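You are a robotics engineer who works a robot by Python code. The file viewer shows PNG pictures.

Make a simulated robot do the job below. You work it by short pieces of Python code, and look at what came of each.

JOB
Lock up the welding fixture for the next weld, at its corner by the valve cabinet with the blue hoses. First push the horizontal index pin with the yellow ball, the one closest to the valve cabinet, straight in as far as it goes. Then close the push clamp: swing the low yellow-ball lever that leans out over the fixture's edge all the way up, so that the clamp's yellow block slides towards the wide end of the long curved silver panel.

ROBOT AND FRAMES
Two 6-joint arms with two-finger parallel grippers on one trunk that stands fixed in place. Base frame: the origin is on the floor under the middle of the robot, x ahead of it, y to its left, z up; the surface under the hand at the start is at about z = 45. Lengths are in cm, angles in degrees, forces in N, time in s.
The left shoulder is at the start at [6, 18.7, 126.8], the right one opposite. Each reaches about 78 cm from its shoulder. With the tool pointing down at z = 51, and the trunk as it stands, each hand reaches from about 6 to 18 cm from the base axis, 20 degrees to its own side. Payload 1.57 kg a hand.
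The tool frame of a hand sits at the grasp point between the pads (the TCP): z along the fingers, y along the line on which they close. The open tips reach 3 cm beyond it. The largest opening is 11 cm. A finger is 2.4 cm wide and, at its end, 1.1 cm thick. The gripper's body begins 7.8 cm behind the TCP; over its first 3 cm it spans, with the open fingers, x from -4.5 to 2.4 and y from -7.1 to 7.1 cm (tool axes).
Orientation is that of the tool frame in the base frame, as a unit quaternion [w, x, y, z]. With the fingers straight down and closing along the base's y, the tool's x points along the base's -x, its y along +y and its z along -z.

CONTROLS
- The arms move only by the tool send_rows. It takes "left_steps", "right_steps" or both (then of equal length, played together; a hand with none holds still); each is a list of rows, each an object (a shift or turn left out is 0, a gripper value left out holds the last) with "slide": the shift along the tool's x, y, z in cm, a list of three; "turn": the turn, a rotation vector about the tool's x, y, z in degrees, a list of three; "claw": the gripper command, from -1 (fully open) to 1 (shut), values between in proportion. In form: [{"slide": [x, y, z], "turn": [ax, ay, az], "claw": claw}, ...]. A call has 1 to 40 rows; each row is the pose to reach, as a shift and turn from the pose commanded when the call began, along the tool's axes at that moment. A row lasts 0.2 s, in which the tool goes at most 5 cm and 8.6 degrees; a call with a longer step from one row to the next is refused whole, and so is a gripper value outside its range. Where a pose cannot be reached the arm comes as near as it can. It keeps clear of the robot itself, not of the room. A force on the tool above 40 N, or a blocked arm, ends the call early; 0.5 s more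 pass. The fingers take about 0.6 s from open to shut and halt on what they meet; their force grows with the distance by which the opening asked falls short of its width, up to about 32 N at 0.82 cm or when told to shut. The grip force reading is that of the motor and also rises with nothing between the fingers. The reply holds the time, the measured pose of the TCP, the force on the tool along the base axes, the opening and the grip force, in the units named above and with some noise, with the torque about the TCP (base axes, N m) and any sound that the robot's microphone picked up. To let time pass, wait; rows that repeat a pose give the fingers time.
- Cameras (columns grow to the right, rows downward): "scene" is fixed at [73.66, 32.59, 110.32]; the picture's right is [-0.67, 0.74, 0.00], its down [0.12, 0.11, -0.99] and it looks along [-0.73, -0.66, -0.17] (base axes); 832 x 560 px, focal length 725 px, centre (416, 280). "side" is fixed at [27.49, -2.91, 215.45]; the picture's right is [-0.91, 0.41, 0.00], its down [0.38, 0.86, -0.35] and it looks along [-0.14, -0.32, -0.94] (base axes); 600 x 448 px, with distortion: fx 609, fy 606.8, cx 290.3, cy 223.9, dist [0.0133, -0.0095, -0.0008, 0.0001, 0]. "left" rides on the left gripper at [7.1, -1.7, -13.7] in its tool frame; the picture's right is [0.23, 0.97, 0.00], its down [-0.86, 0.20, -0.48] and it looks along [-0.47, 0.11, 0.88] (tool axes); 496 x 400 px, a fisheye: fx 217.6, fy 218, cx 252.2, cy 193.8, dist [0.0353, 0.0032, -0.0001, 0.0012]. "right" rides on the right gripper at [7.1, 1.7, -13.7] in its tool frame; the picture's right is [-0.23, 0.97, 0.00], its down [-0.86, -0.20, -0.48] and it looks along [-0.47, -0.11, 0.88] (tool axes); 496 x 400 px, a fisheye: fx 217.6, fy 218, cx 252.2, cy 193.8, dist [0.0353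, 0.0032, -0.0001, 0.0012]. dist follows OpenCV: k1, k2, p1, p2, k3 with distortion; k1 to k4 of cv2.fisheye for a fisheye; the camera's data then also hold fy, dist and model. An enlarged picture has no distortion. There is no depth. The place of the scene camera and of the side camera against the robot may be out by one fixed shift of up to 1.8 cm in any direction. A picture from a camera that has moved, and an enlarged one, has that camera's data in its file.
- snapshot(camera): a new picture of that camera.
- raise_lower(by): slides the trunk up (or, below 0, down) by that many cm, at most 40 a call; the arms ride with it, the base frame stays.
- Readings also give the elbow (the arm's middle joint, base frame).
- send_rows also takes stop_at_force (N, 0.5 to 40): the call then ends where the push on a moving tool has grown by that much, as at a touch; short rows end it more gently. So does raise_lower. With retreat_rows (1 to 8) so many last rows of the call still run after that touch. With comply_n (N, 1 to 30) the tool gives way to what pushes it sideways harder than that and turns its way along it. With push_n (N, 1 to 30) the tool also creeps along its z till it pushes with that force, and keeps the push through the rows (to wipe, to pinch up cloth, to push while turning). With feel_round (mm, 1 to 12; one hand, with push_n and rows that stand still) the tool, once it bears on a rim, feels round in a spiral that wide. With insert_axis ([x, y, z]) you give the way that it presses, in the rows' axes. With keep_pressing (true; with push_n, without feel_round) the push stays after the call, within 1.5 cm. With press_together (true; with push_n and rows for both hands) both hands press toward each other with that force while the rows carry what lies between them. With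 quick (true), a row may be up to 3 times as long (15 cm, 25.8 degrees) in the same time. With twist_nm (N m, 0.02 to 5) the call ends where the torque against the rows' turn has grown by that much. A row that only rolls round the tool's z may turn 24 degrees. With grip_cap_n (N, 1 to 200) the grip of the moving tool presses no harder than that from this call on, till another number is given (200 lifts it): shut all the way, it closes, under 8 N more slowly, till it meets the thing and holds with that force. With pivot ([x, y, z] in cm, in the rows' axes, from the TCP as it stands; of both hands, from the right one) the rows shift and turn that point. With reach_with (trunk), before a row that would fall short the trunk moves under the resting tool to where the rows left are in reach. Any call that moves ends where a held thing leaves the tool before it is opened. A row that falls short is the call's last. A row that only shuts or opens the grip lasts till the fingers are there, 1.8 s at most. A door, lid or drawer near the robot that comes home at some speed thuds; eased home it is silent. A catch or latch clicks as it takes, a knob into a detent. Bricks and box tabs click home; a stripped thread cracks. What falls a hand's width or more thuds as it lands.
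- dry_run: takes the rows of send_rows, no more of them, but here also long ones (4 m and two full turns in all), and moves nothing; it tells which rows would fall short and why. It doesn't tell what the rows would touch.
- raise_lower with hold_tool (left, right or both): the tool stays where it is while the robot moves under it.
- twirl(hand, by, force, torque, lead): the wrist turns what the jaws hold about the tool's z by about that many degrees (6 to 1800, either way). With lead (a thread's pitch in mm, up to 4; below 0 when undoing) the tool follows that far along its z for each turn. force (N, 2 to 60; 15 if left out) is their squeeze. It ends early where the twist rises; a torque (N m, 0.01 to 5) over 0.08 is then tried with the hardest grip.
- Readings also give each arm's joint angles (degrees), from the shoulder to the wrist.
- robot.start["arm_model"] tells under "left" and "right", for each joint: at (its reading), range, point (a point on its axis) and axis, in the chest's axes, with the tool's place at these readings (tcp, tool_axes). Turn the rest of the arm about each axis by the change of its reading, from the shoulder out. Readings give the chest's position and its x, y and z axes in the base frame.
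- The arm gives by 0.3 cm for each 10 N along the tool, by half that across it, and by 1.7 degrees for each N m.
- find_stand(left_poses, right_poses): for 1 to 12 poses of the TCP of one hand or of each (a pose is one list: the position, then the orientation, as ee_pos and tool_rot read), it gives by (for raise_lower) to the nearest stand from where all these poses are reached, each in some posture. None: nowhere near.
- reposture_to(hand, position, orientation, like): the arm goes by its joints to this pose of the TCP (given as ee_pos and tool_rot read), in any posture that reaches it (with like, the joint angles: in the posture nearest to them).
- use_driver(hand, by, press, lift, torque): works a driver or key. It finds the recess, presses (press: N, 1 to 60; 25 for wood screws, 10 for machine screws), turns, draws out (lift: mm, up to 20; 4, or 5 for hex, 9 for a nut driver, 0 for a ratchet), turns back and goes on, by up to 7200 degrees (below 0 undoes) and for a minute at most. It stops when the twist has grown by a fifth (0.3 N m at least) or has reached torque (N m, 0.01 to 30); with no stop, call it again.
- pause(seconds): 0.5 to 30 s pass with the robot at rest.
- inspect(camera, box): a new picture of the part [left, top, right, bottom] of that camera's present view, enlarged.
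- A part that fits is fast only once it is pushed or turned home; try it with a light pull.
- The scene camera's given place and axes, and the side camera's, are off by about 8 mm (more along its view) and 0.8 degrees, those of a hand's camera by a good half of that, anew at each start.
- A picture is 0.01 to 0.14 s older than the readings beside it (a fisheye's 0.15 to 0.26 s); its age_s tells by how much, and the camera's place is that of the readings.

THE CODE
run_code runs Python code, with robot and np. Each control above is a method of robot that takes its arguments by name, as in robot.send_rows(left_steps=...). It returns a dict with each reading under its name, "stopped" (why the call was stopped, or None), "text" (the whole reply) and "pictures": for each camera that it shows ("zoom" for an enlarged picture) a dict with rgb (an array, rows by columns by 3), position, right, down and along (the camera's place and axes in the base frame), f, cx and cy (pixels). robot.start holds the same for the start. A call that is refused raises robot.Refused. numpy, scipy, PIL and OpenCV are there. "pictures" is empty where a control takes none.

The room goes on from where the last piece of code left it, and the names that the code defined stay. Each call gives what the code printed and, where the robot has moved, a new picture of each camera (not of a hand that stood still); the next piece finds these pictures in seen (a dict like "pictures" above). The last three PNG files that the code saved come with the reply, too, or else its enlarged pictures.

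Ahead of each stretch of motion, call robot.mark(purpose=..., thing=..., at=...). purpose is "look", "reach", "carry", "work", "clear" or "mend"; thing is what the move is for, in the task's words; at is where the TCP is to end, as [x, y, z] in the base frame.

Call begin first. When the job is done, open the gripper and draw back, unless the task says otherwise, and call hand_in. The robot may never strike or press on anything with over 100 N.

Request:
begin()

```text
The code runs in /workdir/runs/start0.
time_s: 0.0
left_ee_pos: [40.51, -3.84, 111.57]
left_tool_rot: [0.0, 0.0, 1.0, 0.0]
left_force: [-1.2, -0.2, 0.6]
left_moment: [-0.01, 0.0, 0.02]
left_opening: 11.01
left_gripper_force: 0.0
left_joint angles: [-33.1, 34.8, 0.0, 92.3, 0.1, 52.8, 33.0]
left_elbow: [21.91, 8.31, 148.56]
right_ee_pos: [30.65, -42.09, 114.84]
right_tool_rot: [0.0, 0.0, 1.0, 0.001]
right_force: [0.9, 0.0, -0.3]
right_moment: [0.01, 0.04, 0.02]
right_opening: 11.0
right_gripper_force: 0.1
right_joint angles: [43.2, 18.7, 0.0, 111.3, 0.0, 49.9, -43.2]
right_elbow: [14.78, -27.36, 152.83]
trunk travel left (down, up): [-79.6, 19.4]
chest position: [0.2, -0.16, 126.8]
chest axes: [[1.0, 0.0, -0.0009], [0.0, 1.0, 0.0013], [0.0009, -0.0013, 1.0]]
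at 0 s; pictures: scene, right, left, side
```

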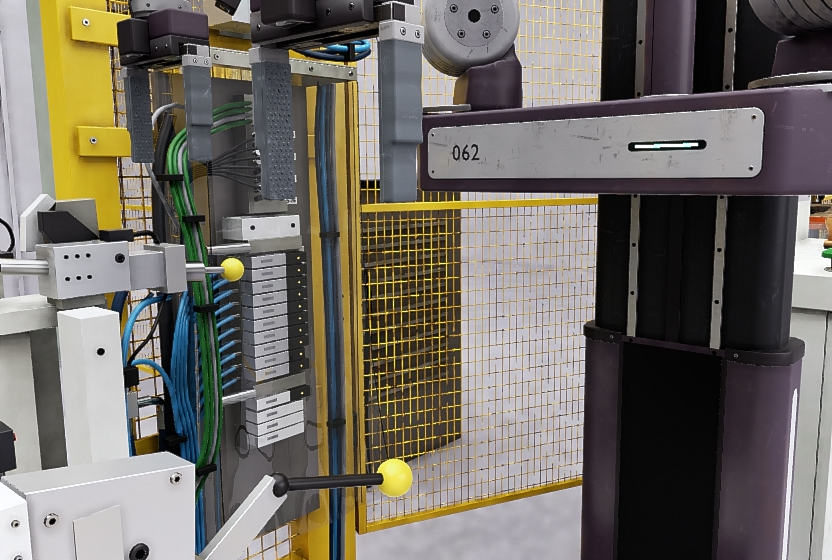

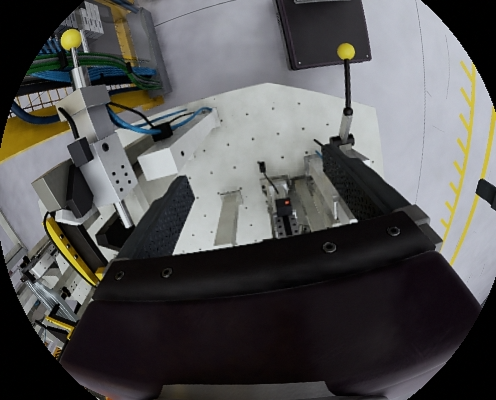

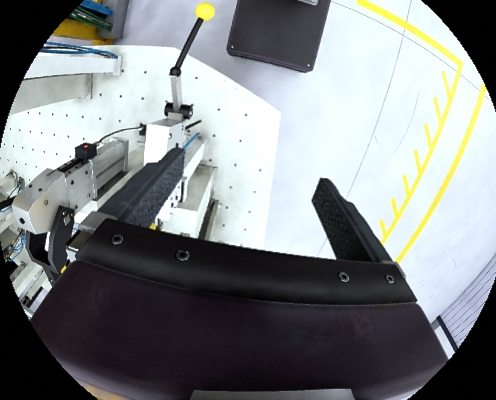

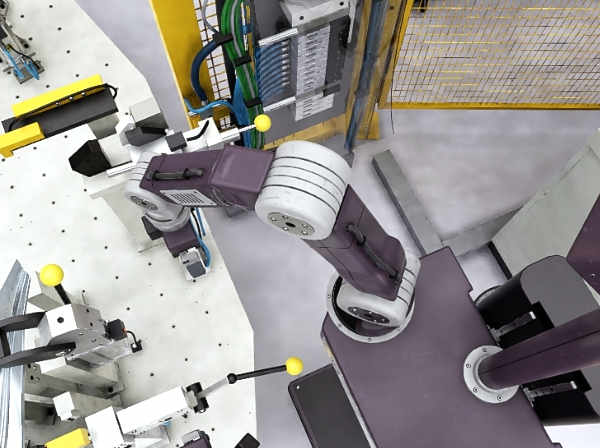

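```python
import json
s=robot.start
for k,v in s.items():
    if k not in('pictures',): print(k,v)
for k,p in s['pictures'].items():
    print(k,{a:(b if a!='rgb' else b.shape) for a,b in p.items()})
r=robot.inspect(camera='scene',box=[0,180,280,360])
r=robot.inspect(camera='scene',box=[0,400,420,560])
r=robot.inspect(camera='side',box=[0,240,320,448])
```

```text
stopped None
text time_s: 0.0
left_ee_pos: [40.51, -3.84, 111.57]
left_tool_rot: [0.0, 0.0, 1.0, 0.0]
left_force: [-1.2, -0.2, 0.6]
left_moment: [-0.01, 0.0, 0.02]
left_opening: 11.01
left_gripper_force: 0.0
left_joint angles: [-33.1, 34.8, 0.0, 92.3, 0.1, 52.8, 33.0]
left_elbow: [21.91, 8.31, 148.56]
right_ee_pos: [30.65, -42.09, 114.84]
right_tool_rot: [0.0, 0.0, 1.0, 0.001]
right_force: [0.9, 0.0, -0.3]
right_moment: [0.01, 0.04, 0.02]
right_opening: 11.0
right_gripper_force: 0.1
right_joint angles: [43.2, 18.7, 0.0, 111.3, 0.0, 49.9, -43.2]
right_elbow: [14.78, -27.36, 152.83]
trunk travel left (down, up): [-79.6, 19.4]
chest position: [0.2, -0.16, 126.8]
chest axes: [[1.0, 0.0, -0.0009], [0.0, 1.0, 0.0013], [0.0009, -0.0013, 1.0]]
time_s 0.0
left_ee_pos [40.51, -3.84, 111.57]
left_tool_rot [0.0, 0.0, 1.0, 0.0]
left_force [-1.2, -0.2, 0.6]
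left_moment [-0.01, 0.0, 0.02]
left_opening 11.01
left_gripper_force 0.0
left_joint angles [-33.1, 34.8, 0.0, 92.3, 0.1, 52.8, 33.0]
left_elbow [21.91, 8.31, 148.56]
right_ee_pos [30.65, -42.09, 114.84]
right_tool_rot [0.0, 0.0, 1.0, 0.001]
right_force [0.9, 0.0, -0.3]
right_moment [0.01, 0.04, 0.02]
right_opening 11.0
right_gripper_force 0.1
right_joint angles [43.2, 18.7, 0.0, 111.3, 0.0, 49.9, -43.2]
right_elbow [14.78, -27.36, 152.83]
trunk travel left (down, up) [-79.6, 19.4]
chest position [0.2, -0.16, 126.8]
chest axes [[1.0, 0.0, -0.0009], [0.0, 1.0, 0.0013], [0.0009, -0.0013, 1.0]]
arm_model {'left': {'at': [-33.11, 34.82, 0.0, 92.33, 0.09, 52.78, 33.04], 'range': [[-129.0, 129.0], [-18.0, 155.0], [0.0, 0.0], [2.0, 147.0], [-164.0, 164.0], [-55.0, 115.0], [-172.0, 172.0]], 'point': [[5.89, 18.89, -9.99], [5.88, 18.9, 0.01], [9.98, 16.24, 7.06], [21.82, 8.53, 21.59], [28.88, 3.92, 19.41], [40.3, -3.53, 9.11], [40.31, -3.56, 2.11]], 'axis': [[-0.0009, 0.0013, 1.0], [0.5462, 0.8376, -0.0006], [0.0, 0.0, 0.0], [0.5462, 0.8376, -0.0006], [-0.6683, 0.4362, 0.6026], [0.5455, 0.8381, -0.0018], [-0.0014, 0.003, 1.0]], 'slides': [False, False, False, False, False, False, False], 'tcp': [40.34, -3.61, -15.19], 'tool_axes': [[-1.0, 0.0003, -0.0014], [0.0003, 1.0, -0.003], [0.0014, -0.003, -1.0]]}, 'right': {'at': [43.23, 18.73, 0.0, 111.34, -0.02, 49.91, -43.22], 'range': [[-129.0, 129.0], [-18.0, 155.0], [0.0, 0.0], [2.0, 147.0], [-164.0, 164.0], [-55.0, 115.0], [-172.0, 172.0]], 'point': [[5.89, -18.58, -9.94], [5.88, -18.57, 0.06], [7.88, -20.44, 8.18], [14.85, -26.99, 26.07], [20.9, -32.68, 23.46], [30.44, -41.65, 12.48], [30.44, -41.66, 5.48]], 'axis': [[0.0009, -0.0013, -1.0], [0.685, 0.7286, -0.0003], [0.0, 0.0, 0.0], [0.685, 0.7286, -0.0003], [0.5581, -0.525, -0.6426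], [0.6848, 0.7287, -0.0006], [0.001, -0.0017, -1.0]], 'slides': [False, False, False, False, False, False, False], 'tcp': [30.46, -41.69, -11.82], 'tool_axes': [[-1.0, 0.0, -0.001], [0.0, 1.0, -0.0017], [0.001, -0.0017, -1.0]]}}
scene {'position': array([ 73.66,  32.59, 110.32]), 'right': array([-0.6702,  0.7422,  0.    ]), 'down': array([ 0.1245,  0.1125, -0.9858]), 'along': array([-0.7317, -0.6607, -0.1678]), 'f': 724.9, 'cx': 416.0, 'cy': 280.0, 'age_s': 0.076, 'rgb': (560, 832, 3)}
right {'position': array([ 23.6 , -40.47, 128.42]), 'right': array([2.266e-01, 9.740e-01, 6.000e-04]), 'down': array([ 0.8551, -0.1992,  0.4787]), 'along': array([ 0.4663, -0.1079, -0.878 ]), 'f': 217.6, 'cx': 252.2, 'cy': 193.8, 'fy': 218.0, 'dist': array([ 0.0353,  0.0032, -0.0001,  0.0012]), 'model': 'fisheye', 'age_s': 0.171, 'rgb': (400, 496, 3)}
left {'position': array([ 33.33,  -5.5 , 125.2 ]), 'right': array([-2.268e-01,  9.739e-01, -6.000e-04]), 'down': array([0.8556, 0.1995, 0.4776]), 'along': array([ 0.4653,  0.1078, -0.8786]), 'f': 217.6, 'cx': 252.2, 'cy': 193.8, 'fy': 218.0, 'dist': array([ 0.0353,  0.0032, -0.0001,  0.0012]), 'model': 'fisheye', 'age_s': 0.206, 'rgb': (400, 496, 3)}
side {'position': array([ 27.49,  -2.91, 215.45]), 'right': array([-0.9122,  0.4099,  0.    ]), 'down': array([ 0.3844,  0.8555, -0.3469]), 'along': array([-0.1422, -0.3164, -0.9379]), 'f': 609.0, 'cx': 290.3, 'cy': 223.9, 'fy': 606.8, 'dist': array([ 0.0133, -0.0095, -0.0008,  0.0001,  0.    ]), 'model': 'radial', 'age_s': 0.035, 'rgb': (448, 600, 3)}
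at 0 s; pictures: 002_zoom.png, 003_zoom.png, 004_zoom.png
```

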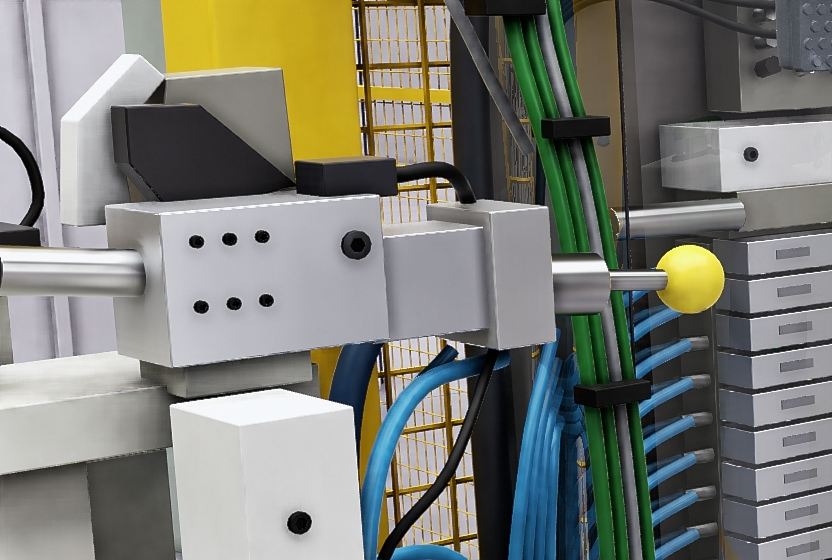

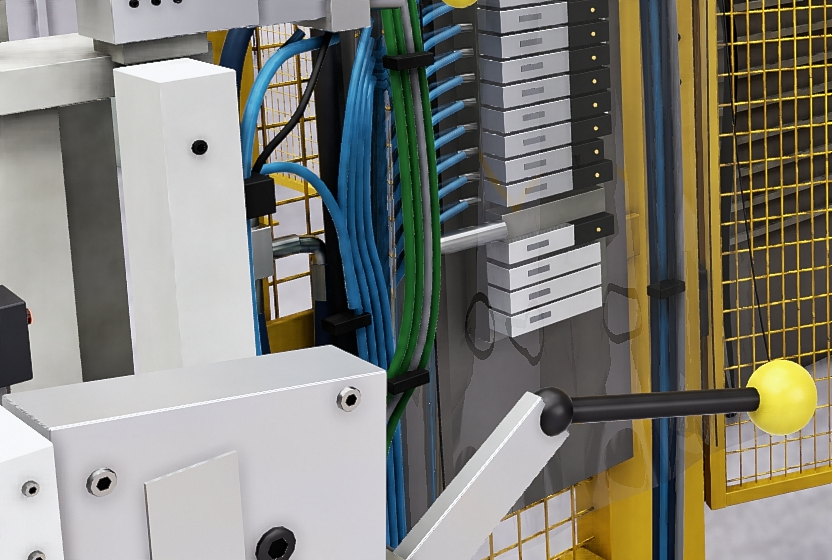

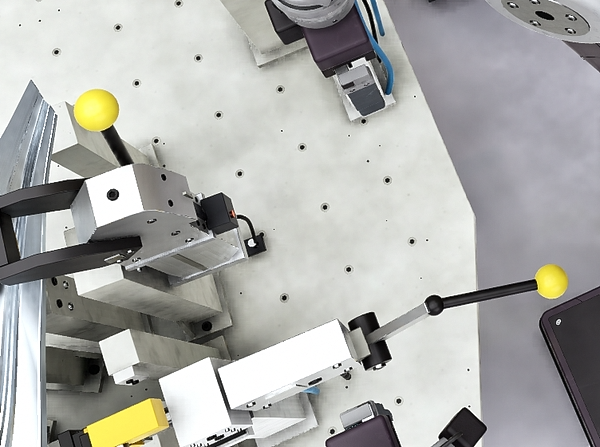

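```python
from PIL import Image
Z={}
def zoom(name,cam,box):
    r=robot.inspect(camera=cam,box=box)
    p=r['pictures']['zoom']
    Z[name]=p
    print(name,{a:(b if a!='rgb' else b.shape) for a,b in p.items()})
    return p
zoom('s_pin','side',[60,80,290,250])
zoom('r_pin','right',[20,10,180,250])
zoom('l_lev','left',[110,0,260,200])
```

```text
s_pin {'position': array([ 27.49,  -2.91, 215.45]), 'right': array([-0.9122,  0.4099,  0.    ]), 'down': array([ 0.3844,  0.8555, -0.3469]), 'along': array([-0.1422, -0.3164, -0.9379]), 'f': 1591.4, 'cx': 600.8, 'cy': 377.5, 'age_s': 0.035, 'rgb': (447, 600, 3)}
r_pin {'position': array([ 23.6 , -40.47, 128.42]), 'right': array([2.266e-01, 9.740e-01, 6.000e-04]), 'down': array([ 0.8551, -0.1992,  0.4787]), 'along': array([ 0.4663, -0.1079, -0.878 ]), 'f': 194.2, 'cx': 416.2, 'cy': 416.2, 'age_s': 0.171, 'rgb': (496, 496, 3)}
l_lev {'position': array([ 33.33,  -5.5 , 125.2 ]), 'right': array([-2.268e-01,  9.739e-01, -6.000e-04]), 'down': array([0.8556, 0.1995, 0.4776]), 'along': array([ 0.4653,  0.1078, -0.8786]), 'f': 340.6, 'cx': 418.0, 'cy': 484.7, 'age_s': 0.206, 'rgb': (496, 496, 3)}
at 0 s; pictures: 005_zoom.png, 006_zoom.png, 007_zoom.png
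```

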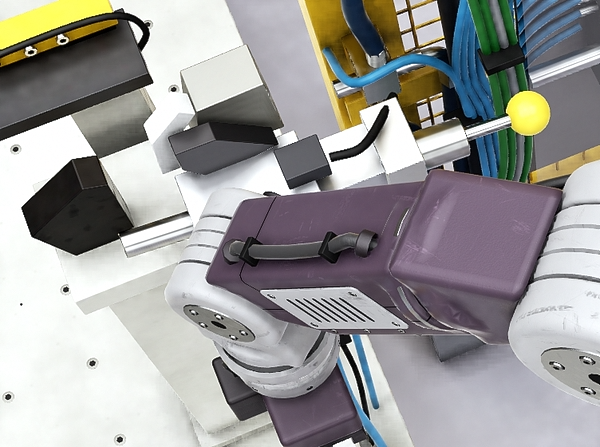

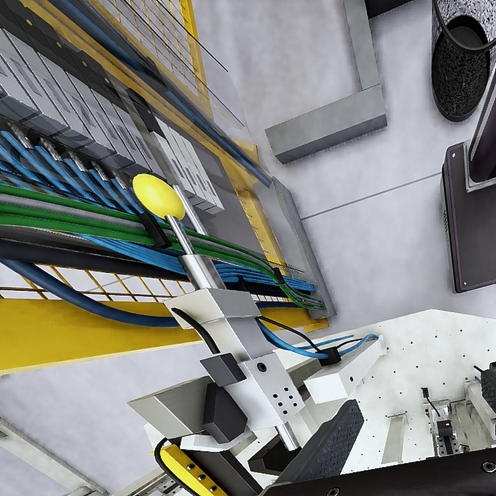

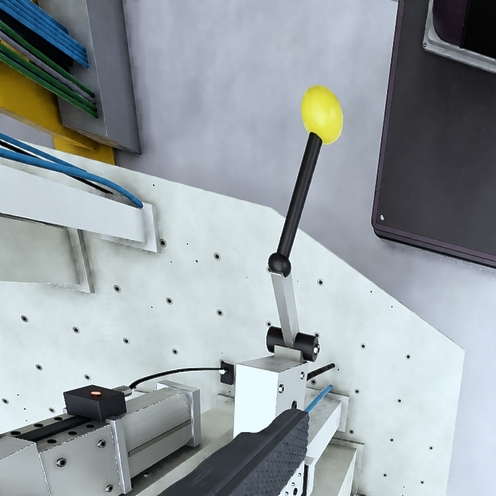

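```python
import cv2
from scipy.spatial.transform import Rotation as Rot
from scipy import ndimage as ndi
def ray(p,u,v):
    fx=p['f'];fy=p.get('fy',fx)
    K=np.array([[fx,0,p['cx']],[0,fy,p['cy']],[0,0,1.]])
    pt=np.array([[[u,v]]],float)
    m=p.get('model')
    if m=='fisheye': x,y=cv2.fisheye.undistortPoints(pt,K,np.array(p['dist'],float)).ravel()
    elif m=='radial': x,y=cv2.undistortPoints(pt,K,np.array(p['dist'],float)).ravel()
    else: x,y=(u-p['cx'])/fx,(v-p['cy'])/fy
    d=x*np.array(p['right'])+y*np.array(p['down'])+np.array(p['along'])
    return np.array(p['position'],float),d/np.linalg.norm(d)
def proj(p,X):
    X=np.atleast_2d(np.array(X,float))-p['position']
    c=np.stack([X@p['right'],X@p['down'],X@p['along']],1)
    fx=p['f'];fy=p.get('fy',fx)
    K=np.array([[fx,0,p['cx']],[0,fy,p['cy']],[0,0,1.]])
    m=p.get('model')
    if m=='fisheye': o=cv2.fisheye.projectPoints(c.reshape(-1,1,3),np.zeros(3),np.zeros(3),K,np.array(p['dist'],float))[0]
    elif m=='radial': o=cv2.projectPoints(c.reshape(-1,1,3),np.zeros(3),np.zeros(3),K,np.array(p['dist'],float))[0]
    else: o=np.stack([fx*c[:,0]/c[:,2]+p['cx'],fy*c[:,1]/c[:,2]+p['cy']],1)
    return o.reshape(-1,2)
def tri(obs):
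    A=np.zeros((3,3));b=np.zeros(3);rs=[]
    for p,u,v in obs:
        o,d=ray(p,u,v);M=np.eye(3)-np.outer(d,d);A+=M;b+=M@o;rs.append((o,d))
    X=np.linalg.solve(A,b)
    return X,[round(float(np.linalg.norm(np.cross(X-o,d))),2) for o,d in rs]
def ball(p,u,v,R=25):
    im=p['rgb'];h=cv2.cvtColor(im,cv2.COLOR_RGB2HSV)
    m=(h[...,0]>=25)&(h[...,0]<=35)&(h[...,1]>70)&(h[...,2]>110)
    mm=np.zeros_like(m);u=int(u);v=int(v);mm[max(0,v-R):v+R,max(0,u-R):u+R]=1
    m=ndi.binary_fill_holes(m&mm);m=ndi.binary_opening(m,iterations=2)
    l,n=ndi.label(m);k=l[v,u]
    ys,xs=np.nonzero(l==k)
    return xs.mean(),ys.mean(),np.sqrt(len(xs)/np.pi)
P=robot.start['pictures']
pin={'scene':(232,269),'side':(262,123),'right':(71,39)}
lev={'scene':(394,478),'side':(294,366),'right':(346,51),'left':(205,11)}
for nm,D in(('pin',pin),('lev',lev)):
    obs=[]
    for c,(u,v) in D.items():
        b=ball(P[c],u,v);print(nm,c,np.round(b,1));obs.append((P[c],b[0],b[1]))
    X,e=tri(obs);print(nm,X,e)
    for (p,u,v),c in zip(obs,D):
        b=ball(p,u,v)
        print(c,'dia',2*b[2]*np.linalg.norm(X-p['position'])/p['f'])
    import itertools
    for i,j in itertools.combinations(range(len(obs)),2):
        print(list(D)[i],list(D)[j],tri([obs[i],obs[j]]))
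print('elbow',tri([(P['scene'],279,485),(P['side'],232,378.5),(Z['l_lev'],279,264)]))
print('hinge',tri([(P['side'],197.5,397),(Z['l_lev'],293,344),(P['right'],341,141)]))
```

```text
pin scene [232.8 268.   10.9]
pin side [262.5 122.5   8.9]
pin right [70.7 38.9 10.4]
pin [  4.22947314 -70.35925728  92.06190097] [0.92, 0.41, 0.98]
scene dia 3.7883117091288288
side dia 4.158846084335853
right dia 4.888039681902728
scene side (array([  4.73210672, -70.35430315,  91.84518759]), [0.49, 0.49])
scene right (array([  3.67124271, -71.26398995,  91.73524697]), [0.86, 0.86])
side right (array([  4.8931904 , -68.14726623,  95.10207934]), [0.13, 0.13])
lev scene [395.1 477.   18.1]
lev side [293.8 365.5   9.1]
lev right [345.9  51.1   8.5]
lev left [204.6  10.8   9.4]
lev [ 19.74084527 -18.3140201   76.77818622] [0.96, 0.2, 1.02, 0.6]
scene dia 4.0558718921346495
side dia 4.166848336163459
right dia 4.410371610141584
left dia 4.495310402251054
scene side (array([ 19.75790053, -18.78688861,  75.81521819]), [0.27, 0.27])
scene right (array([ 20.08668015, -17.75765709,  76.59588038]), [0.84, 0.84])
scene left (array([ 19.17587016, -19.40103883,  75.43850023]), [0.23, 0.23])
side right (array([ 19.68748006, -18.23075085,  78.99101183]), [0.07, 0.07])
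side left (array([ 19.7615159 , -18.38967513,  78.21609752]), [0.09, 0.09])
right left (array([ 19.80119936, -18.24476693,  78.86278285]), [0.2, 0.2])
elbow (array([ 33.39439753, -21.55162084,  78.88951469]), [0.13, 0.36, 0.27])
hinge (array([ 41.99321007, -20.95325115,  75.40928783]), [0.23, 0.37, 0.23])
at 0 s; pictures: none, as the robot has not moved
```

```python
zoom('s_lev','side',[170,340,314,448])
zoom('r_lev','right',[290,30,400,200])
zoom('s_blk','side',[0,340,144,448])
```

```text
s_lev {'position': array([ 27.49,  -2.91, 215.45]), 'right': array([-0.9122,  0.4099,  0.    ]), 'down': array([ 0.3844,  0.8555, -0.3469]), 'along': array([-0.1422, -0.3164, -0.9379]), 'f': 2513.4, 'cx': 499.0, 'cy': -480.9, 'age_s': 0.035, 'rgb': (447, 600, 3)}
r_lev {'position': array([ 23.6 , -40.47, 128.42]), 'right': array([2.266e-01, 9.740e-01, 6.000e-04]), 'down': array([ 0.8551, -0.1992,  0.4787]), 'along': array([ 0.4663, -0.1079, -0.878 ]), 'f': 439.0, 'cx': -8.3, 'cy': 481.3, 'age_s': 0.171, 'rgb': (496, 496, 3)}
s_blk {'position': array([ 27.49,  -2.91, 215.45]), 'right': array([-0.9122,  0.4099,  0.    ]), 'down': array([ 0.3844,  0.8555, -0.3469]), 'along': array([-0.1422, -0.3164, -0.9379]), 'f': 2511.5, 'cx': 1198.3, 'cy': -479.9, 'age_s': 0.035, 'rgb': (447, 600, 3)}
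at 0 s; pictures: 008_zoom.png, 009_zoom.png, 010_zoom.png
```

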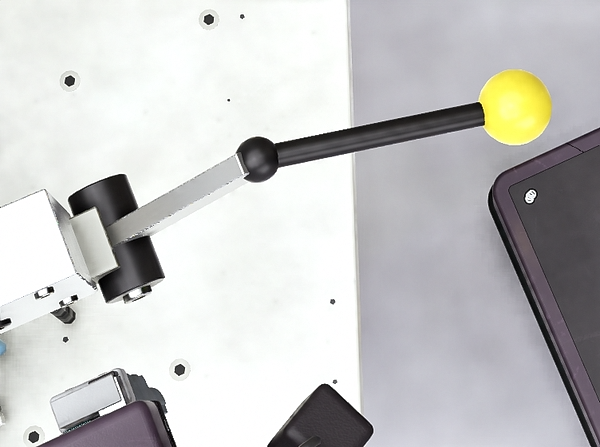

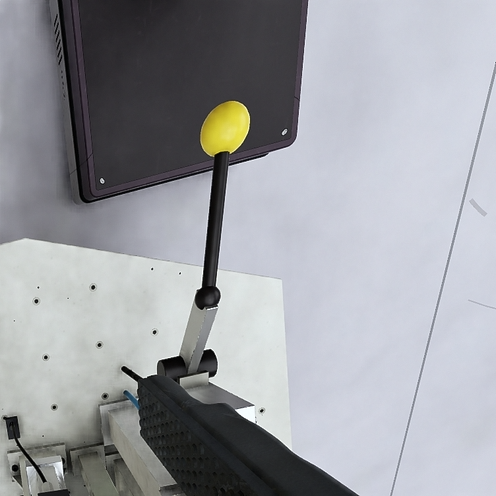

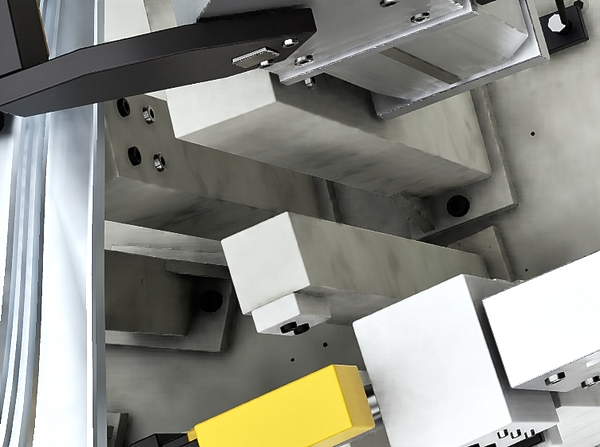

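```python
zoom('s_pin2','side',[180,90,284,168])
zoom('s_pin3','side',[60,110,164,188])
zoom('r_pin2','right',[45,20,125,120])
```

```text
s_pin2 {'position': array([ 27.49,  -2.91, 215.45]), 'right': array([-0.9122,  0.4099,  0.    ]), 'down': array([ 0.3844,  0.8555, -0.3469]), 'along': array([-0.1422, -0.3164, -0.9379]), 'f': 3482.7, 'cx': 633.0, 'cy': 767.4, 'age_s': 0.035, 'rgb': (447, 600, 3)}
s_pin3 {'position': array([ 27.49,  -2.91, 215.45]), 'right': array([-0.9122,  0.4099,  0.    ]), 'down': array([ 0.3844,  0.8555, -0.3469]), 'along': array([-0.1422, -0.3164, -0.9379]), 'f': 3479.0, 'cx': 1316.7, 'cy': 651.8, 'age_s': 0.035, 'rgb': (447, 600, 3)}
r_pin2 {'position': array([ 23.6 , -40.47, 128.42]), 'right': array([2.266e-01, 9.740e-01, 6.000e-04]), 'down': array([ 0.8551, -0.1992,  0.4787]), 'along': array([ 0.4663, -0.1079, -0.878 ]), 'f': 283.1, 'cx': 606.9, 'cy': 606.9, 'age_s': 0.171, 'rgb': (496, 496, 3)}
at 0 s; pictures: 011_zoom.png, 012_zoom.png, 013_zoom.png
```

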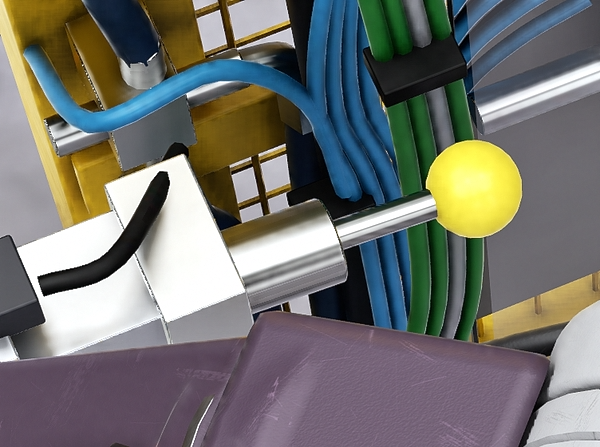

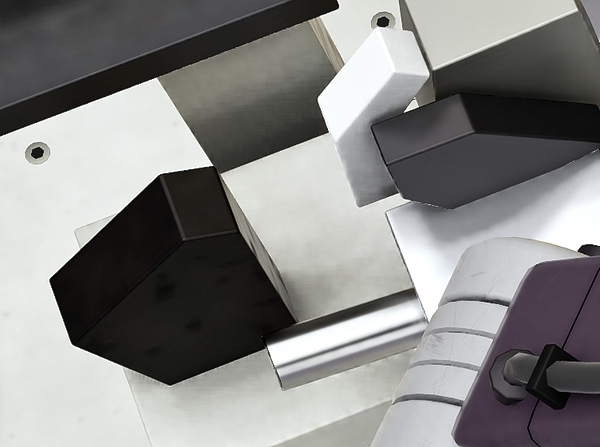

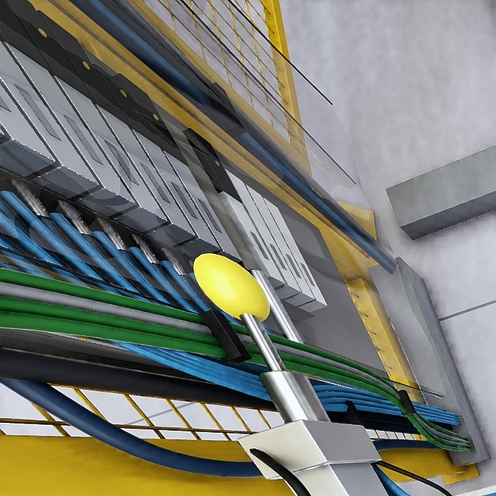

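```python
from PIL import ImageDraw
def Rq(q): return Rot.from_quat([q[1],q[2],q[3],q[0]])
def fingerpts(pos,q,op=11):
    R=Rq(q).as_matrix();out=[]
    for sy in(-1,1):
        for y in(op/2,op/2+1.1):
            for x in(-1.2,1.2):
                out.append(np.array(pos)+R@np.array([x,sy*y,3]))
    return np.array(out)
def overlay(p,X,fn,col=(255,0,0)):
    im=Image.fromarray(p['rgb']);d=ImageDraw.Draw(im)
    for i,(u,v) in enumerate(proj(p,X)):
        d.ellipse([u-2,v-2,u+2,v+2],outline=col);d.text((u+3,v+3),str(i),fill=col)
    im.save(fn)
FL=fingerpts(s['left_ee_pos'],s['left_tool_rot']);FR=fingerpts(s['right_ee_pos'],s['right_tool_rot'])
zoom('c_fl','scene',[235,120,435,254]);overlay(Z['c_fl'],FL,'a.png')
zoom('c_fr','scene',[110,110,250,204]);overlay(Z['c_fr'],FR,'b.png')
zoom('s_fr','side',[140,220,244,298]);overlay(Z['s_fr'],FR,'c.png')
print(proj(Z['c_fl'],FL),proj(Z['c_fr'],FR),proj(Z['s_fr'],FR))
```

```text
c_fl {'position': array([ 73.66,  32.59, 110.32]), 'right': array([-0.6702,  0.7422,  0.    ]), 'down': array([ 0.1245,  0.1125, -0.9858]), 'along': array([-0.7317, -0.6607, -0.1678]), 'f': 3015.6, 'cx': 753.0, 'cy': 666.9, 'age_s': 0.076, 'rgb': (560, 832, 3)}
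c_fr {'position': array([ 73.66,  32.59, 110.32]), 'right': array([-0.6702,  0.7422,  0.    ]), 'down': array([ 0.1245,  0.1125, -0.9858]), 'along': array([-0.7317, -0.6607, -0.1678]), 'f': 4308.0, 'cx': 1818.5, 'cy': 1011.0, 'age_s': 0.076, 'rgb': (560, 832, 3)}
s_fr {'position': array([ 27.49,  -2.91, 215.45]), 'right': array([-0.9122,  0.4099,  0.    ]), 'down': array([ 0.3844,  0.8555, -0.3469]), 'along': array([-0.1422, -0.3164, -0.9379]), 'f': 3475.4, 'cx': 860.4, 'cy': 22.5, 'age_s': 0.035, 'rgb': (447, 600, 3)}
[[183.18346116 257.78787934]
 [293.31143154 254.35055062]
 [143.87796963 256.33206233]
 [253.80143508 252.98858649]
 [647.48039501 274.98474798]
 [757.28205638 270.34425864]
 [702.46655547 277.02135367]
 [811.89690659 272.22690793]] [[190.44587643 198.50043415]
 [305.51302517 200.14131898]
 [162.68068229 199.29803449]
 [277.34090245 200.90868621]
 [497.3040233  189.68543503]
 [616.19956522 191.6786741 ]
 [531.24884356 188.71031489]
 [650.49269763 190.74457956]] [[160.64654179   3.77348196]
 [231.31724841 -25.04323878]
 [148.74180139 -25.59417252]
 [219.22686556 -54.23034764]
 [283.97069138 308.00027682]
 [356.55073037 277.27996422]
 [296.74759665 339.51946387]
 [369.52401348 308.59846181]]
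at 0 s; pictures: a.png, b.png, c.png
```

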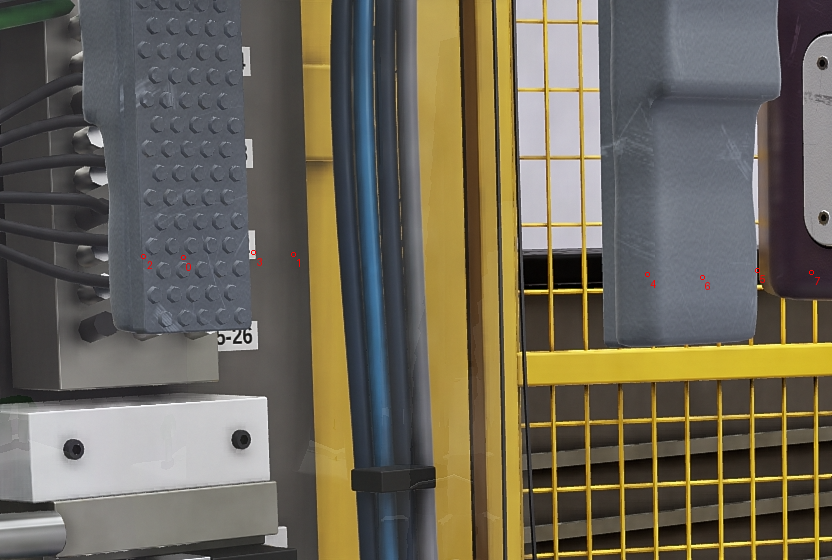

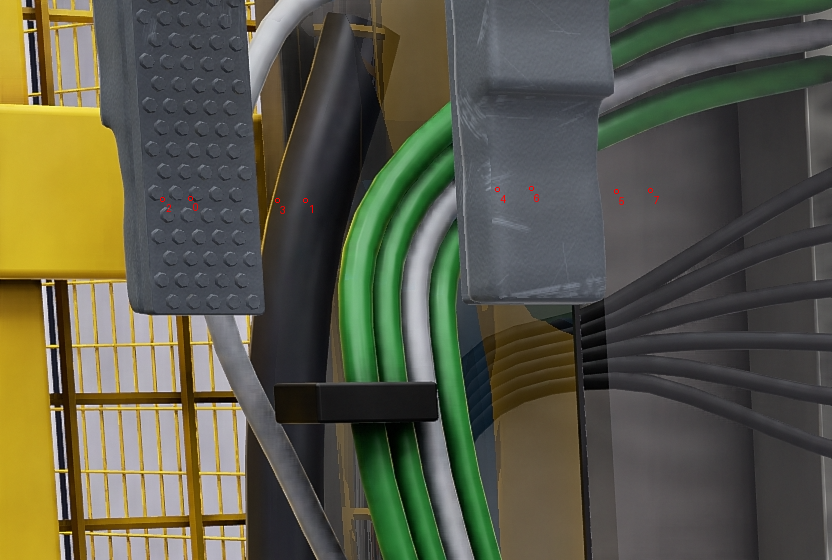

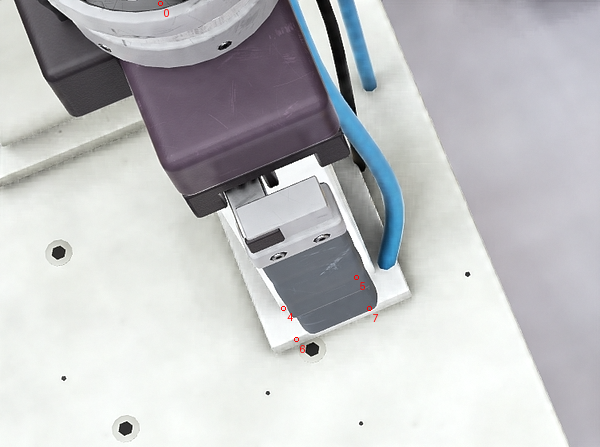

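```python
zoom('r_f','right',[140,90,380,260]);overlay(Z['r_f'],FR,'a.png')
zoom('l_f','left',[130,90,370,260]);overlay(Z['l_f'],FL,'b.png')
zoom('c_lev','scene',[180,400,420,560]);Image.fromarray(Z['c_lev']['rgb']).save('c.png')
print(proj(Z['r_f'],FR),proj(Z['l_f'],FL))
```

```text
r_f {'position': array([ 23.6 , -40.47, 128.42]), 'right': array([2.266e-01, 9.740e-01, 6.000e-04]), 'down': array([ 0.8551, -0.1992,  0.4787]), 'along': array([ 0.4663, -0.1079, -0.878 ]), 'f': 376.8, 'cx': 228.0, 'cy': 290.5, 'age_s': 0.171, 'rgb': (496, 496, 3)}
l_f {'position': array([ 33.33,  -5.5 , 125.2 ]), 'right': array([-2.268e-01,  9.739e-01, -6.000e-04]), 'down': array([0.8556, 0.1995, 0.4776]), 'along': array([ 0.4653,  0.1078, -0.8786]), 'f': 377.5, 'cx': 253.4, 'cy': 290.0, 'age_s': 0.206, 'rgb': (496, 496, 3)}
c_lev {'position': array([ 73.66,  32.59, 110.32]), 'right': array([-0.6702,  0.7422,  0.    ]), 'down': array([ 0.1245,  0.1125, -0.9858]), 'along': array([-0.7317, -0.6607, -0.1678]), 'f': 2513.0, 'cx': 818.1, 'cy': -410.7, 'age_s': 0.076, 'rgb': (560, 832, 3)}
[[128.41435056 300.90290739]
 [110.89906301 258.73552325]
 [108.12167325 305.09481726]
 [ 89.47361008 263.46516366]
 [346.320069   255.88956995]
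 [342.0186937  207.71617034]
 [369.7299681  251.05372766]
 [366.96303336 202.20974034]] [[135.94727161 257.90316074]
 [140.32421374 210.13914295]
 [112.67748779 253.08341538]
 [115.54403941 204.66426973]
 [352.90381881 302.84020531]
 [370.33242808 260.95661492]
 [373.14079984 307.03178252]
 [391.69237521 265.67583122]]
at 0 s; pictures: a.png, b.png, c.png
```

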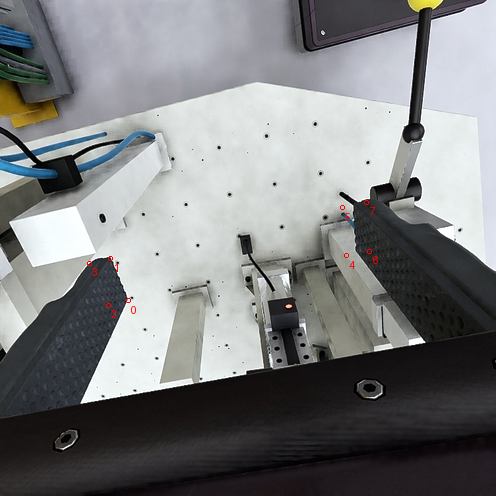

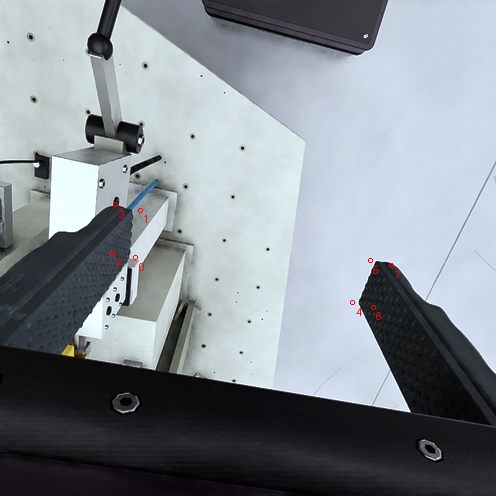

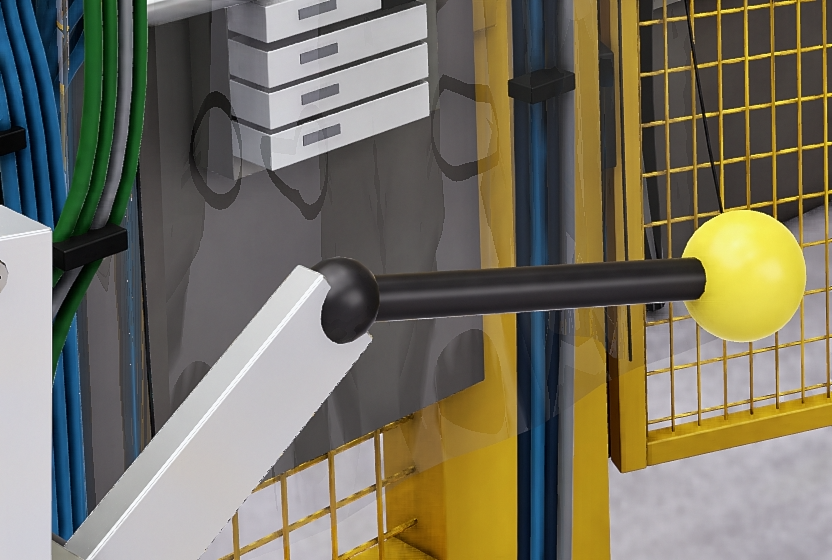

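```python
from scipy.optimize import least_squares
cams=['scene','side','right','left']
def corr(p,c):
    # c: rotation (deg, camera axes) + shift (camera axes)
    q=dict(p);B=np.stack([p['right'],p['down'],p['along']],1)
    B2=B@Rot.from_rotvec(np.radians(c[:3])).as_matrix()
    q['right'],q['down'],q['along']=B2.T;q['position']=np.array(p['position'])+B@c[3:]
    return q
OBS={
'pin':[('scene',P['scene'],232.8,268.3),('side',Z['s_pin2'],474,188),('right',P['right'],70.7,38.9)],
'lev':[('scene',Z['c_lev'],740,275.5),('side',Z['s_lev'],515.5,107),('right',Z['r_lev'],225,127.5),('left',Z['l_lev'],322,114.5)],
'elb':[('scene',Z['c_lev'],337,299),('side',Z['s_lev'],256,159),('right',Z['r_lev'],208,297),('left',Z['l_lev'],279,264)],
'screw':[('side',Z['s_lev'],530,196),('right',Z['r_lev'],102,181),('left',Z['l_lev'],382,217)],
'cB':[('right',Z['r_lev'],282,279),('left',Z['l_lev'],465,350)],
'h1':[('side',Z['s_lev'],209,19),('right',Z['r_lev'],93,287),('left',Z['l_lev'],217,256.5)],
'h2':[('side',Z['s_lev'],70,81),('right',Z['r_lev'],99,345),('left',Z['l_lev'],224,311)],
}
# first see which candidate points agree
for k,o in OBS.items(): print(k,tri([(p,u,v) for c,p,u,v in o]))
def onplane(p,u,v,z):
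    o,d=ray(p,u,v);return o+d*(z-o[2])/d[2]
for uv in[(209,19),(70,81),(179,369),(33,436)]:
    X=onplane(Z['s_lev'],*uv,45);print(uv,X,proj(Z['r_lev'],X),proj(Z['l_lev'],X))
Image.fromarray(Z['l_lev']['rgb']).resize((992,992),Image.LANCZOS).save('a.png')
Image.fromarray(Z['r_lev']['rgb']).resize((992,992),Image.LANCZOS).save('b.png')
```

```text
pin (array([  4.25128107, -70.33132619,  92.03621581]), [0.92, 0.44, 1.0])
lev (array([ 19.76172668, -18.27579705,  76.71702166]), [1.11, 0.23, 1.09, 0.58])
elb (array([ 33.57018878, -20.93543815,  79.80963965]), [0.78, 0.37, 0.94, 0.55])
screw (array([ 18.5501652 , -17.53122651,  26.58620857]), [0.29, 0.21, 0.38])
cB (array([40.34465636,  6.63250108, 46.01480855]), [0.08, 0.08])
h1 (array([ 32.68480346, -30.39735023,  74.24203926]), [0.49, 2.11, 1.83])
h2 (array([ 39.89956403, -30.39875029,  72.83719834]), [1.55, 2.39, 1.0])
(209, 19) [ 34.17765721 -35.67314331  45.        ] [[ 31.37848767 301.28658815]] [[269.22751398 265.05190185]]
(70, 81) [ 44.1809478  -35.65985094  45.        ] [[ 41.28803407 357.08525988]] [[268.18067023 319.5582847 ]]
(179, 369) [ 44.27697825 -15.71992002  45.        ] [[149.00075083 332.53387488]] [[361.33140601 342.99844879]]
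(33, 436) [ 54.25700677 -15.7696242   45.        ] [[151.81274627 384.89269221]] [[354.69908536 388.03647784]]
at 0 s; pictures: a.png, b.png
```

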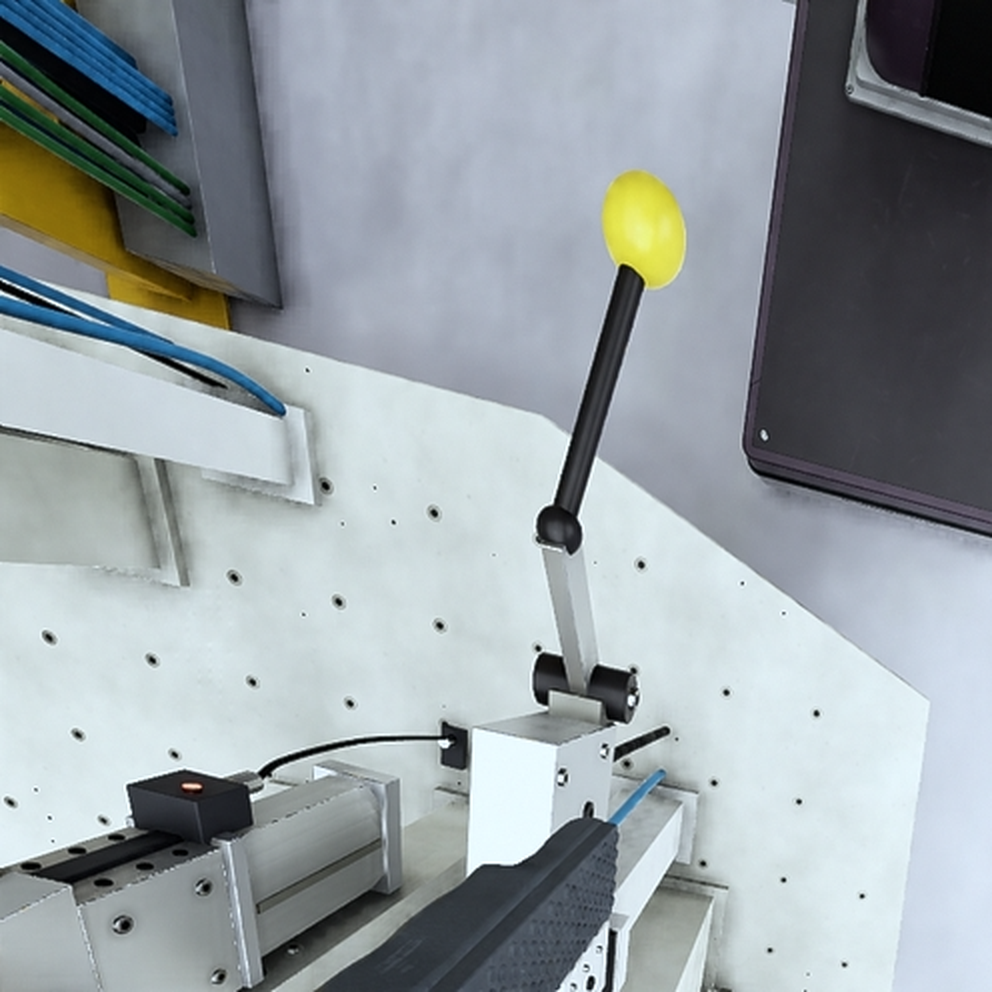

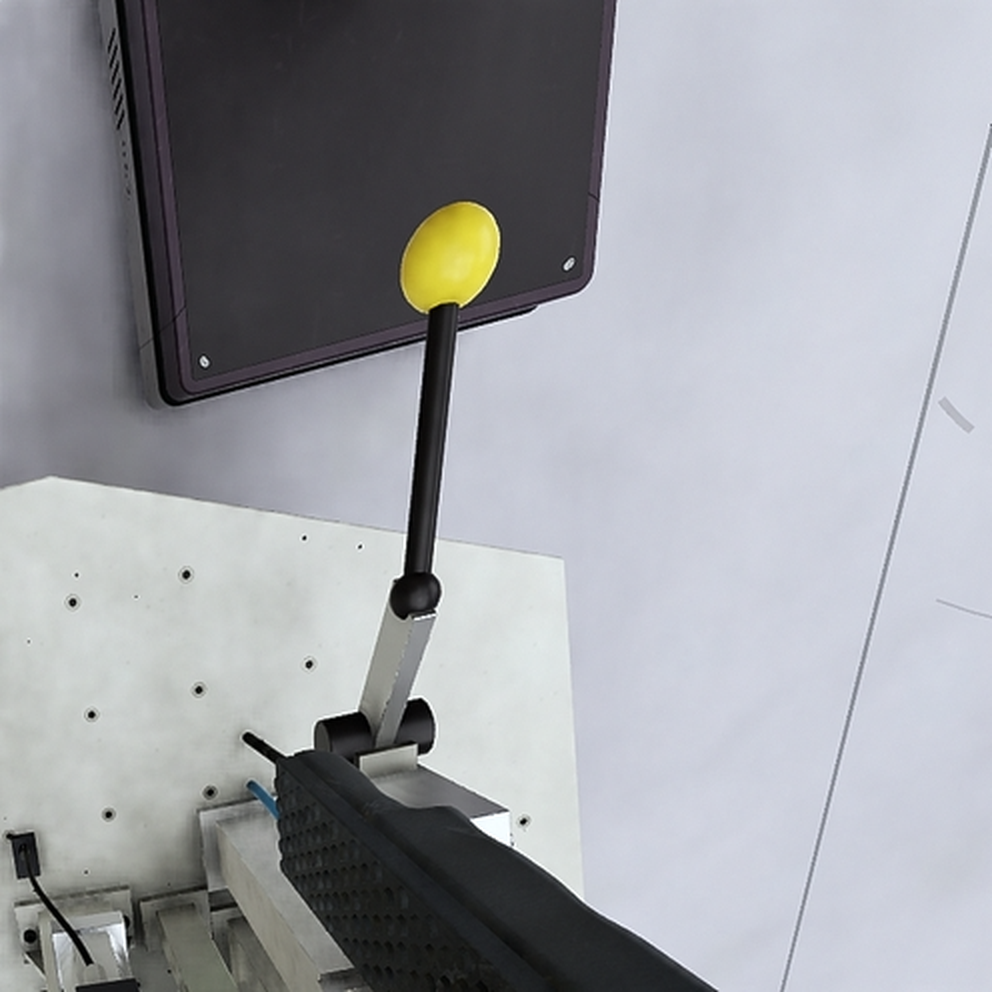

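```python
OBS.pop('h1',None);OBS.pop('h2',None)
G=[('side',Z['s_lev'],209,19,0,0),('side',Z['s_lev'],70,81,1,0),('side',Z['s_lev'],179,369,1,2),('side',Z['s_lev'],33,436,2,2)]
for u,v,i,j in[(72,602,0,0),(186,574,0,1),(91,714,1,0),(198,689,1,1),(308,664,1,2),(108,814,2,0),(209,792,2,1)]: G.append(('right',Z['r_lev'],u/2-.25,v/2-.25,i,j))
for u,v,i,j in[(325,485,0,-2),(433,512,0,-1),(640,564,0,1),(234,577,1,-3),(338,601,1,-2),(439,625,1,-1),(726,692,1,2),(816,713,1,3),(714,782,2,2),(798,801,2,3),(349,703,2,-2)]: G.append(('left',Z['l_lev'],u/2-.25,v/2-.25,i,j))
for pn,u,v in[('s_fr',58,252),('s_fr',125,428),('s_fr',312,349),('s_pin3',37,152),('s_pin3',383,21)]:
    X=onplane(Z[pn],u,v,45);i,j=round((X[0]-34.2)/10),round((X[1]+35.7)/10);print(X,i,j);G.append(('side',Z[pn],u,v,i,j))
KN=[('scene',Z['c_fl'],182,331,FL[:4].mean(0)),('scene',Z['c_fl'],680,344,FL[4:].mean(0)),('scene',Z['c_fr'],198,313,FR[:4].mean(0)),('scene',Z['c_fr'],534,302,FR[4:].mean(0)),('side',Z['s_fr'],343,322,FR[6:].mean(0))]
names=list(OBS)
def angres(p,u,v,X):
    o,d=ray(p,u,v);w=X-o;w=w/np.linalg.norm(w);return np.degrees(w-d)
def res(x):
    C=dict(zip(cams,x[:24].reshape(4,6)));g=x[24:28];X=x[28:].reshape(-1,3);r=[]
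    for c in cams:
        sr,st=(0.7,1.0) if c in('scene','side') else (0.3,0.3)
        r+=list(C[c][:3]/sr)+list(C[c][3:]/st)
    sg={'scene':.04,'side':.03,'right':.1,'left':.1}
    for k,Xk in zip(names,X):
        for c,p,u,v in OBS[k]: r+=list(angres(corr(p,C[c]),u,v,Xk)/sg[c])
    a=np.radians(g[3])
    for c,p,u,v,i,j in G:
        Xg=g[:3]+10*i*np.array([np.cos(a),np.sin(a),0])+10*j*np.array([-np.sin(a),np.cos(a),0])
        r+=list(angres(corr(p,C[c]),u,v,Xg)/sg[c])
    for c,p,u,v,Xk in KN: r+=list(angres(corr(p,C[c]),u,v,Xk)/0.12)
    return np.array(r)
x0=np.r_[np.zeros(24),34.2,-35.7,45,0,np.concatenate([tri([(p,u,v) for c,p,u,v in OBS[k]])[0] for k in names])]
sol=least_squares(res,x0);x=sol.x
np.set_printoptions(precision=2,suppress=True)
C=dict(zip(cams,x[:24].reshape(4,6)));print(C,x[24:28],sol.cost,len(sol.fun))
cov=np.linalg.inv(sol.jac.T@sol.jac);sd=np.sqrt(np.diag(cov))
PT=dict(zip(names,x[28:].reshape(-1,3)))
for k,e in zip(names,sd[28:].reshape(-1,3)):print(k,PT[k],e)
cz=lambda n:corr(Z[n],C[{'s':'side','c':'scene','r':'right','l':'left'}[n[0]]])
print('hinge +y end',tri([(cz('s_lev'),136,291),(cz('l_lev'),317,349.5)]))
print('hinge mid',tri([(cz('s_lev'),117,238),(cz('l_lev'),292,344),(cz('r_lev'),187.5,367)]))
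for n,r_ in(('s_pin2',48),('s_lev',36.5)):
    X=PT['pin' if 'pin' in n else 'lev'];p=cz(n);print('dia',2*r_*((X-p['position'])@p['along'])/p['f'])
zp=PT['pin'][2]
for n,u,v in(('s_pin2',474,188),('s_pin2',338,234),('s_pin2',236,270),('s_pin3',273,362),('s_pin3',420,313)): print(n,onplane(cz(n),u,v,zp))
```

```text
[ 44.12909185 -65.80714816  45.        ] 1 -3
[ 44.15801384 -55.75329128  45.        ] 1 -2
[ 34.13827874 -55.72445494  45.        ] 0 -2
[  53.99920891 -116.166409     45.        ] 2 -8
[  33.9027582  -116.19107622   45.        ] 0 -8
{'scene': array([ 1.44,  0.33,  0.15,  0.47,  0.11, -0.55]), 'side': array([-0.45, -0.18, -0.4 ,  0.15, -0.85,  0.02]), 'right': array([-0.17,  0.17, -0.27, -0.15,  0.09,  0.33]), 'left': array([ 0.05, -0.03,  0.38,  0.1 , -0.13,  0.38])} [ 34.6  -35.1   45.25   0.23] 11.346343609939675 168
pin [  5.52 -68.    95.2 ] [0.21 0.26 0.26]
lev [ 19.8  -18.07  77.94] [0.2  0.19 0.22]
elb [ 33.37 -20.7   80.93] [0.18 0.18 0.18]
screw [ 18.6  -17.28  24.7 ] [0.33 0.28 0.81]
cB [40.52  6.95 45.09] [0.31 0.32 0.7 ]
hinge +y end (array([ 42.36, -17.78,  73.76]), [0.09, 0.09])
hinge mid (array([ 42.09, -20.64,  75.4 ]), [0.03, 0.11, 0.08])
dia 3.7577308733071466
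dia 3.923543837011634
s_pin2 [  5.54 -68.01  95.2 ]
s_pin2 [ 11.17 -68.28  95.2 ]
s_pin2 [ 15.39 -68.41  95.2 ]
s_pin3 [ 41.12 -70.12  95.2 ]
s_pin3 [ 35.35 -69.81  95.2 ]
at 0 s; pictures: none, as the robot has not moved
```

```python
zoom('c_pin','scene',[110,215,260,316])
zoom('c_pin2','scene',[0,205,150,306])
zoom('s_cab','side',[170,0,400,172])
def ony(p,u,v,y):
    o,d=ray(p,u,v);return o+d*(y-o[1])/d[1]
for u,v in[(337,299),(322,275),(88,556),(371,340),(190,558)]: print(ony(cz('c_lev'),u,v,-20.1))
for z in(72,73,74,75,76): print(z,onplane(cz('s_lev'),117,238,z),onplane(cz('l_lev'),292,344,z),onplane(cz('r_lev'),187.5,367,z))
```

```text
c_pin {'position': array([ 73.66,  32.59, 110.32]), 'right': array([-0.67,  0.74,  0.  ]), 'down': array([ 0.12,  0.11, -0.99]), 'along': array([-0.73, -0.66, -0.17]), 'f': 4019.2, 'cx': 1696.8, 'cy': 360.4, 'age_s': 0.076, 'rgb': (560, 832, 3)}
c_pin2 {'position': array([ 73.66,  32.59, 110.32]), 'right': array([-0.67,  0.74,  0.  ]), 'down': array([ 0.12,  0.11, -0.99]), 'along': array([-0.73, -0.66, -0.17]), 'f': 4019.2, 'cx': 2306.5, 'cy': 415.8, 'age_s': 0.076, 'rgb': (560, 832, 3)}
s_cab {'position': array([ 27.49,  -2.91, 215.45]), 'right': array([-0.91,  0.41,  0.  ]), 'down': array([ 0.38,  0.86, -0.35]), 'along': array([-0.14, -0.32, -0.94]), 'f': 1580.6, 'cx': 313.7, 'cy': 581.8, 'age_s': 0.035, 'rgb': (447, 600, 3)}
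[ 33.76 -20.1   81.22]
[ 34.24 -20.1   82.06]
[ 41.72 -20.1   77.02]
[ 32.65 -20.1   79.64]
[ 38.74 -20.1   75.71]
72 [ 42.43 -21.03  72.  ] [ 42.8  -21.74  72.  ] [ 43.18 -19.35  72.  ]
73 [ 42.32 -20.91  73.  ] [ 42.62 -21.43  73.  ] [ 42.83 -19.73  73.  ]
74 [ 42.21 -20.79  74.  ] [ 42.45 -21.12  74.  ] [ 42.49 -20.11  74.  ]
75 [ 42.11 -20.67  75.  ] [ 42.27 -20.81  75.  ] [ 42.14 -20.49  75.  ]
76 [ 42.   -20.55  76.  ] [ 42.09 -20.5   76.  ] [ 41.8  -20.87  76.  ]
at 0 s; pictures: 020_zoom.png, 021_zoom.png, 022_zoom.png
```

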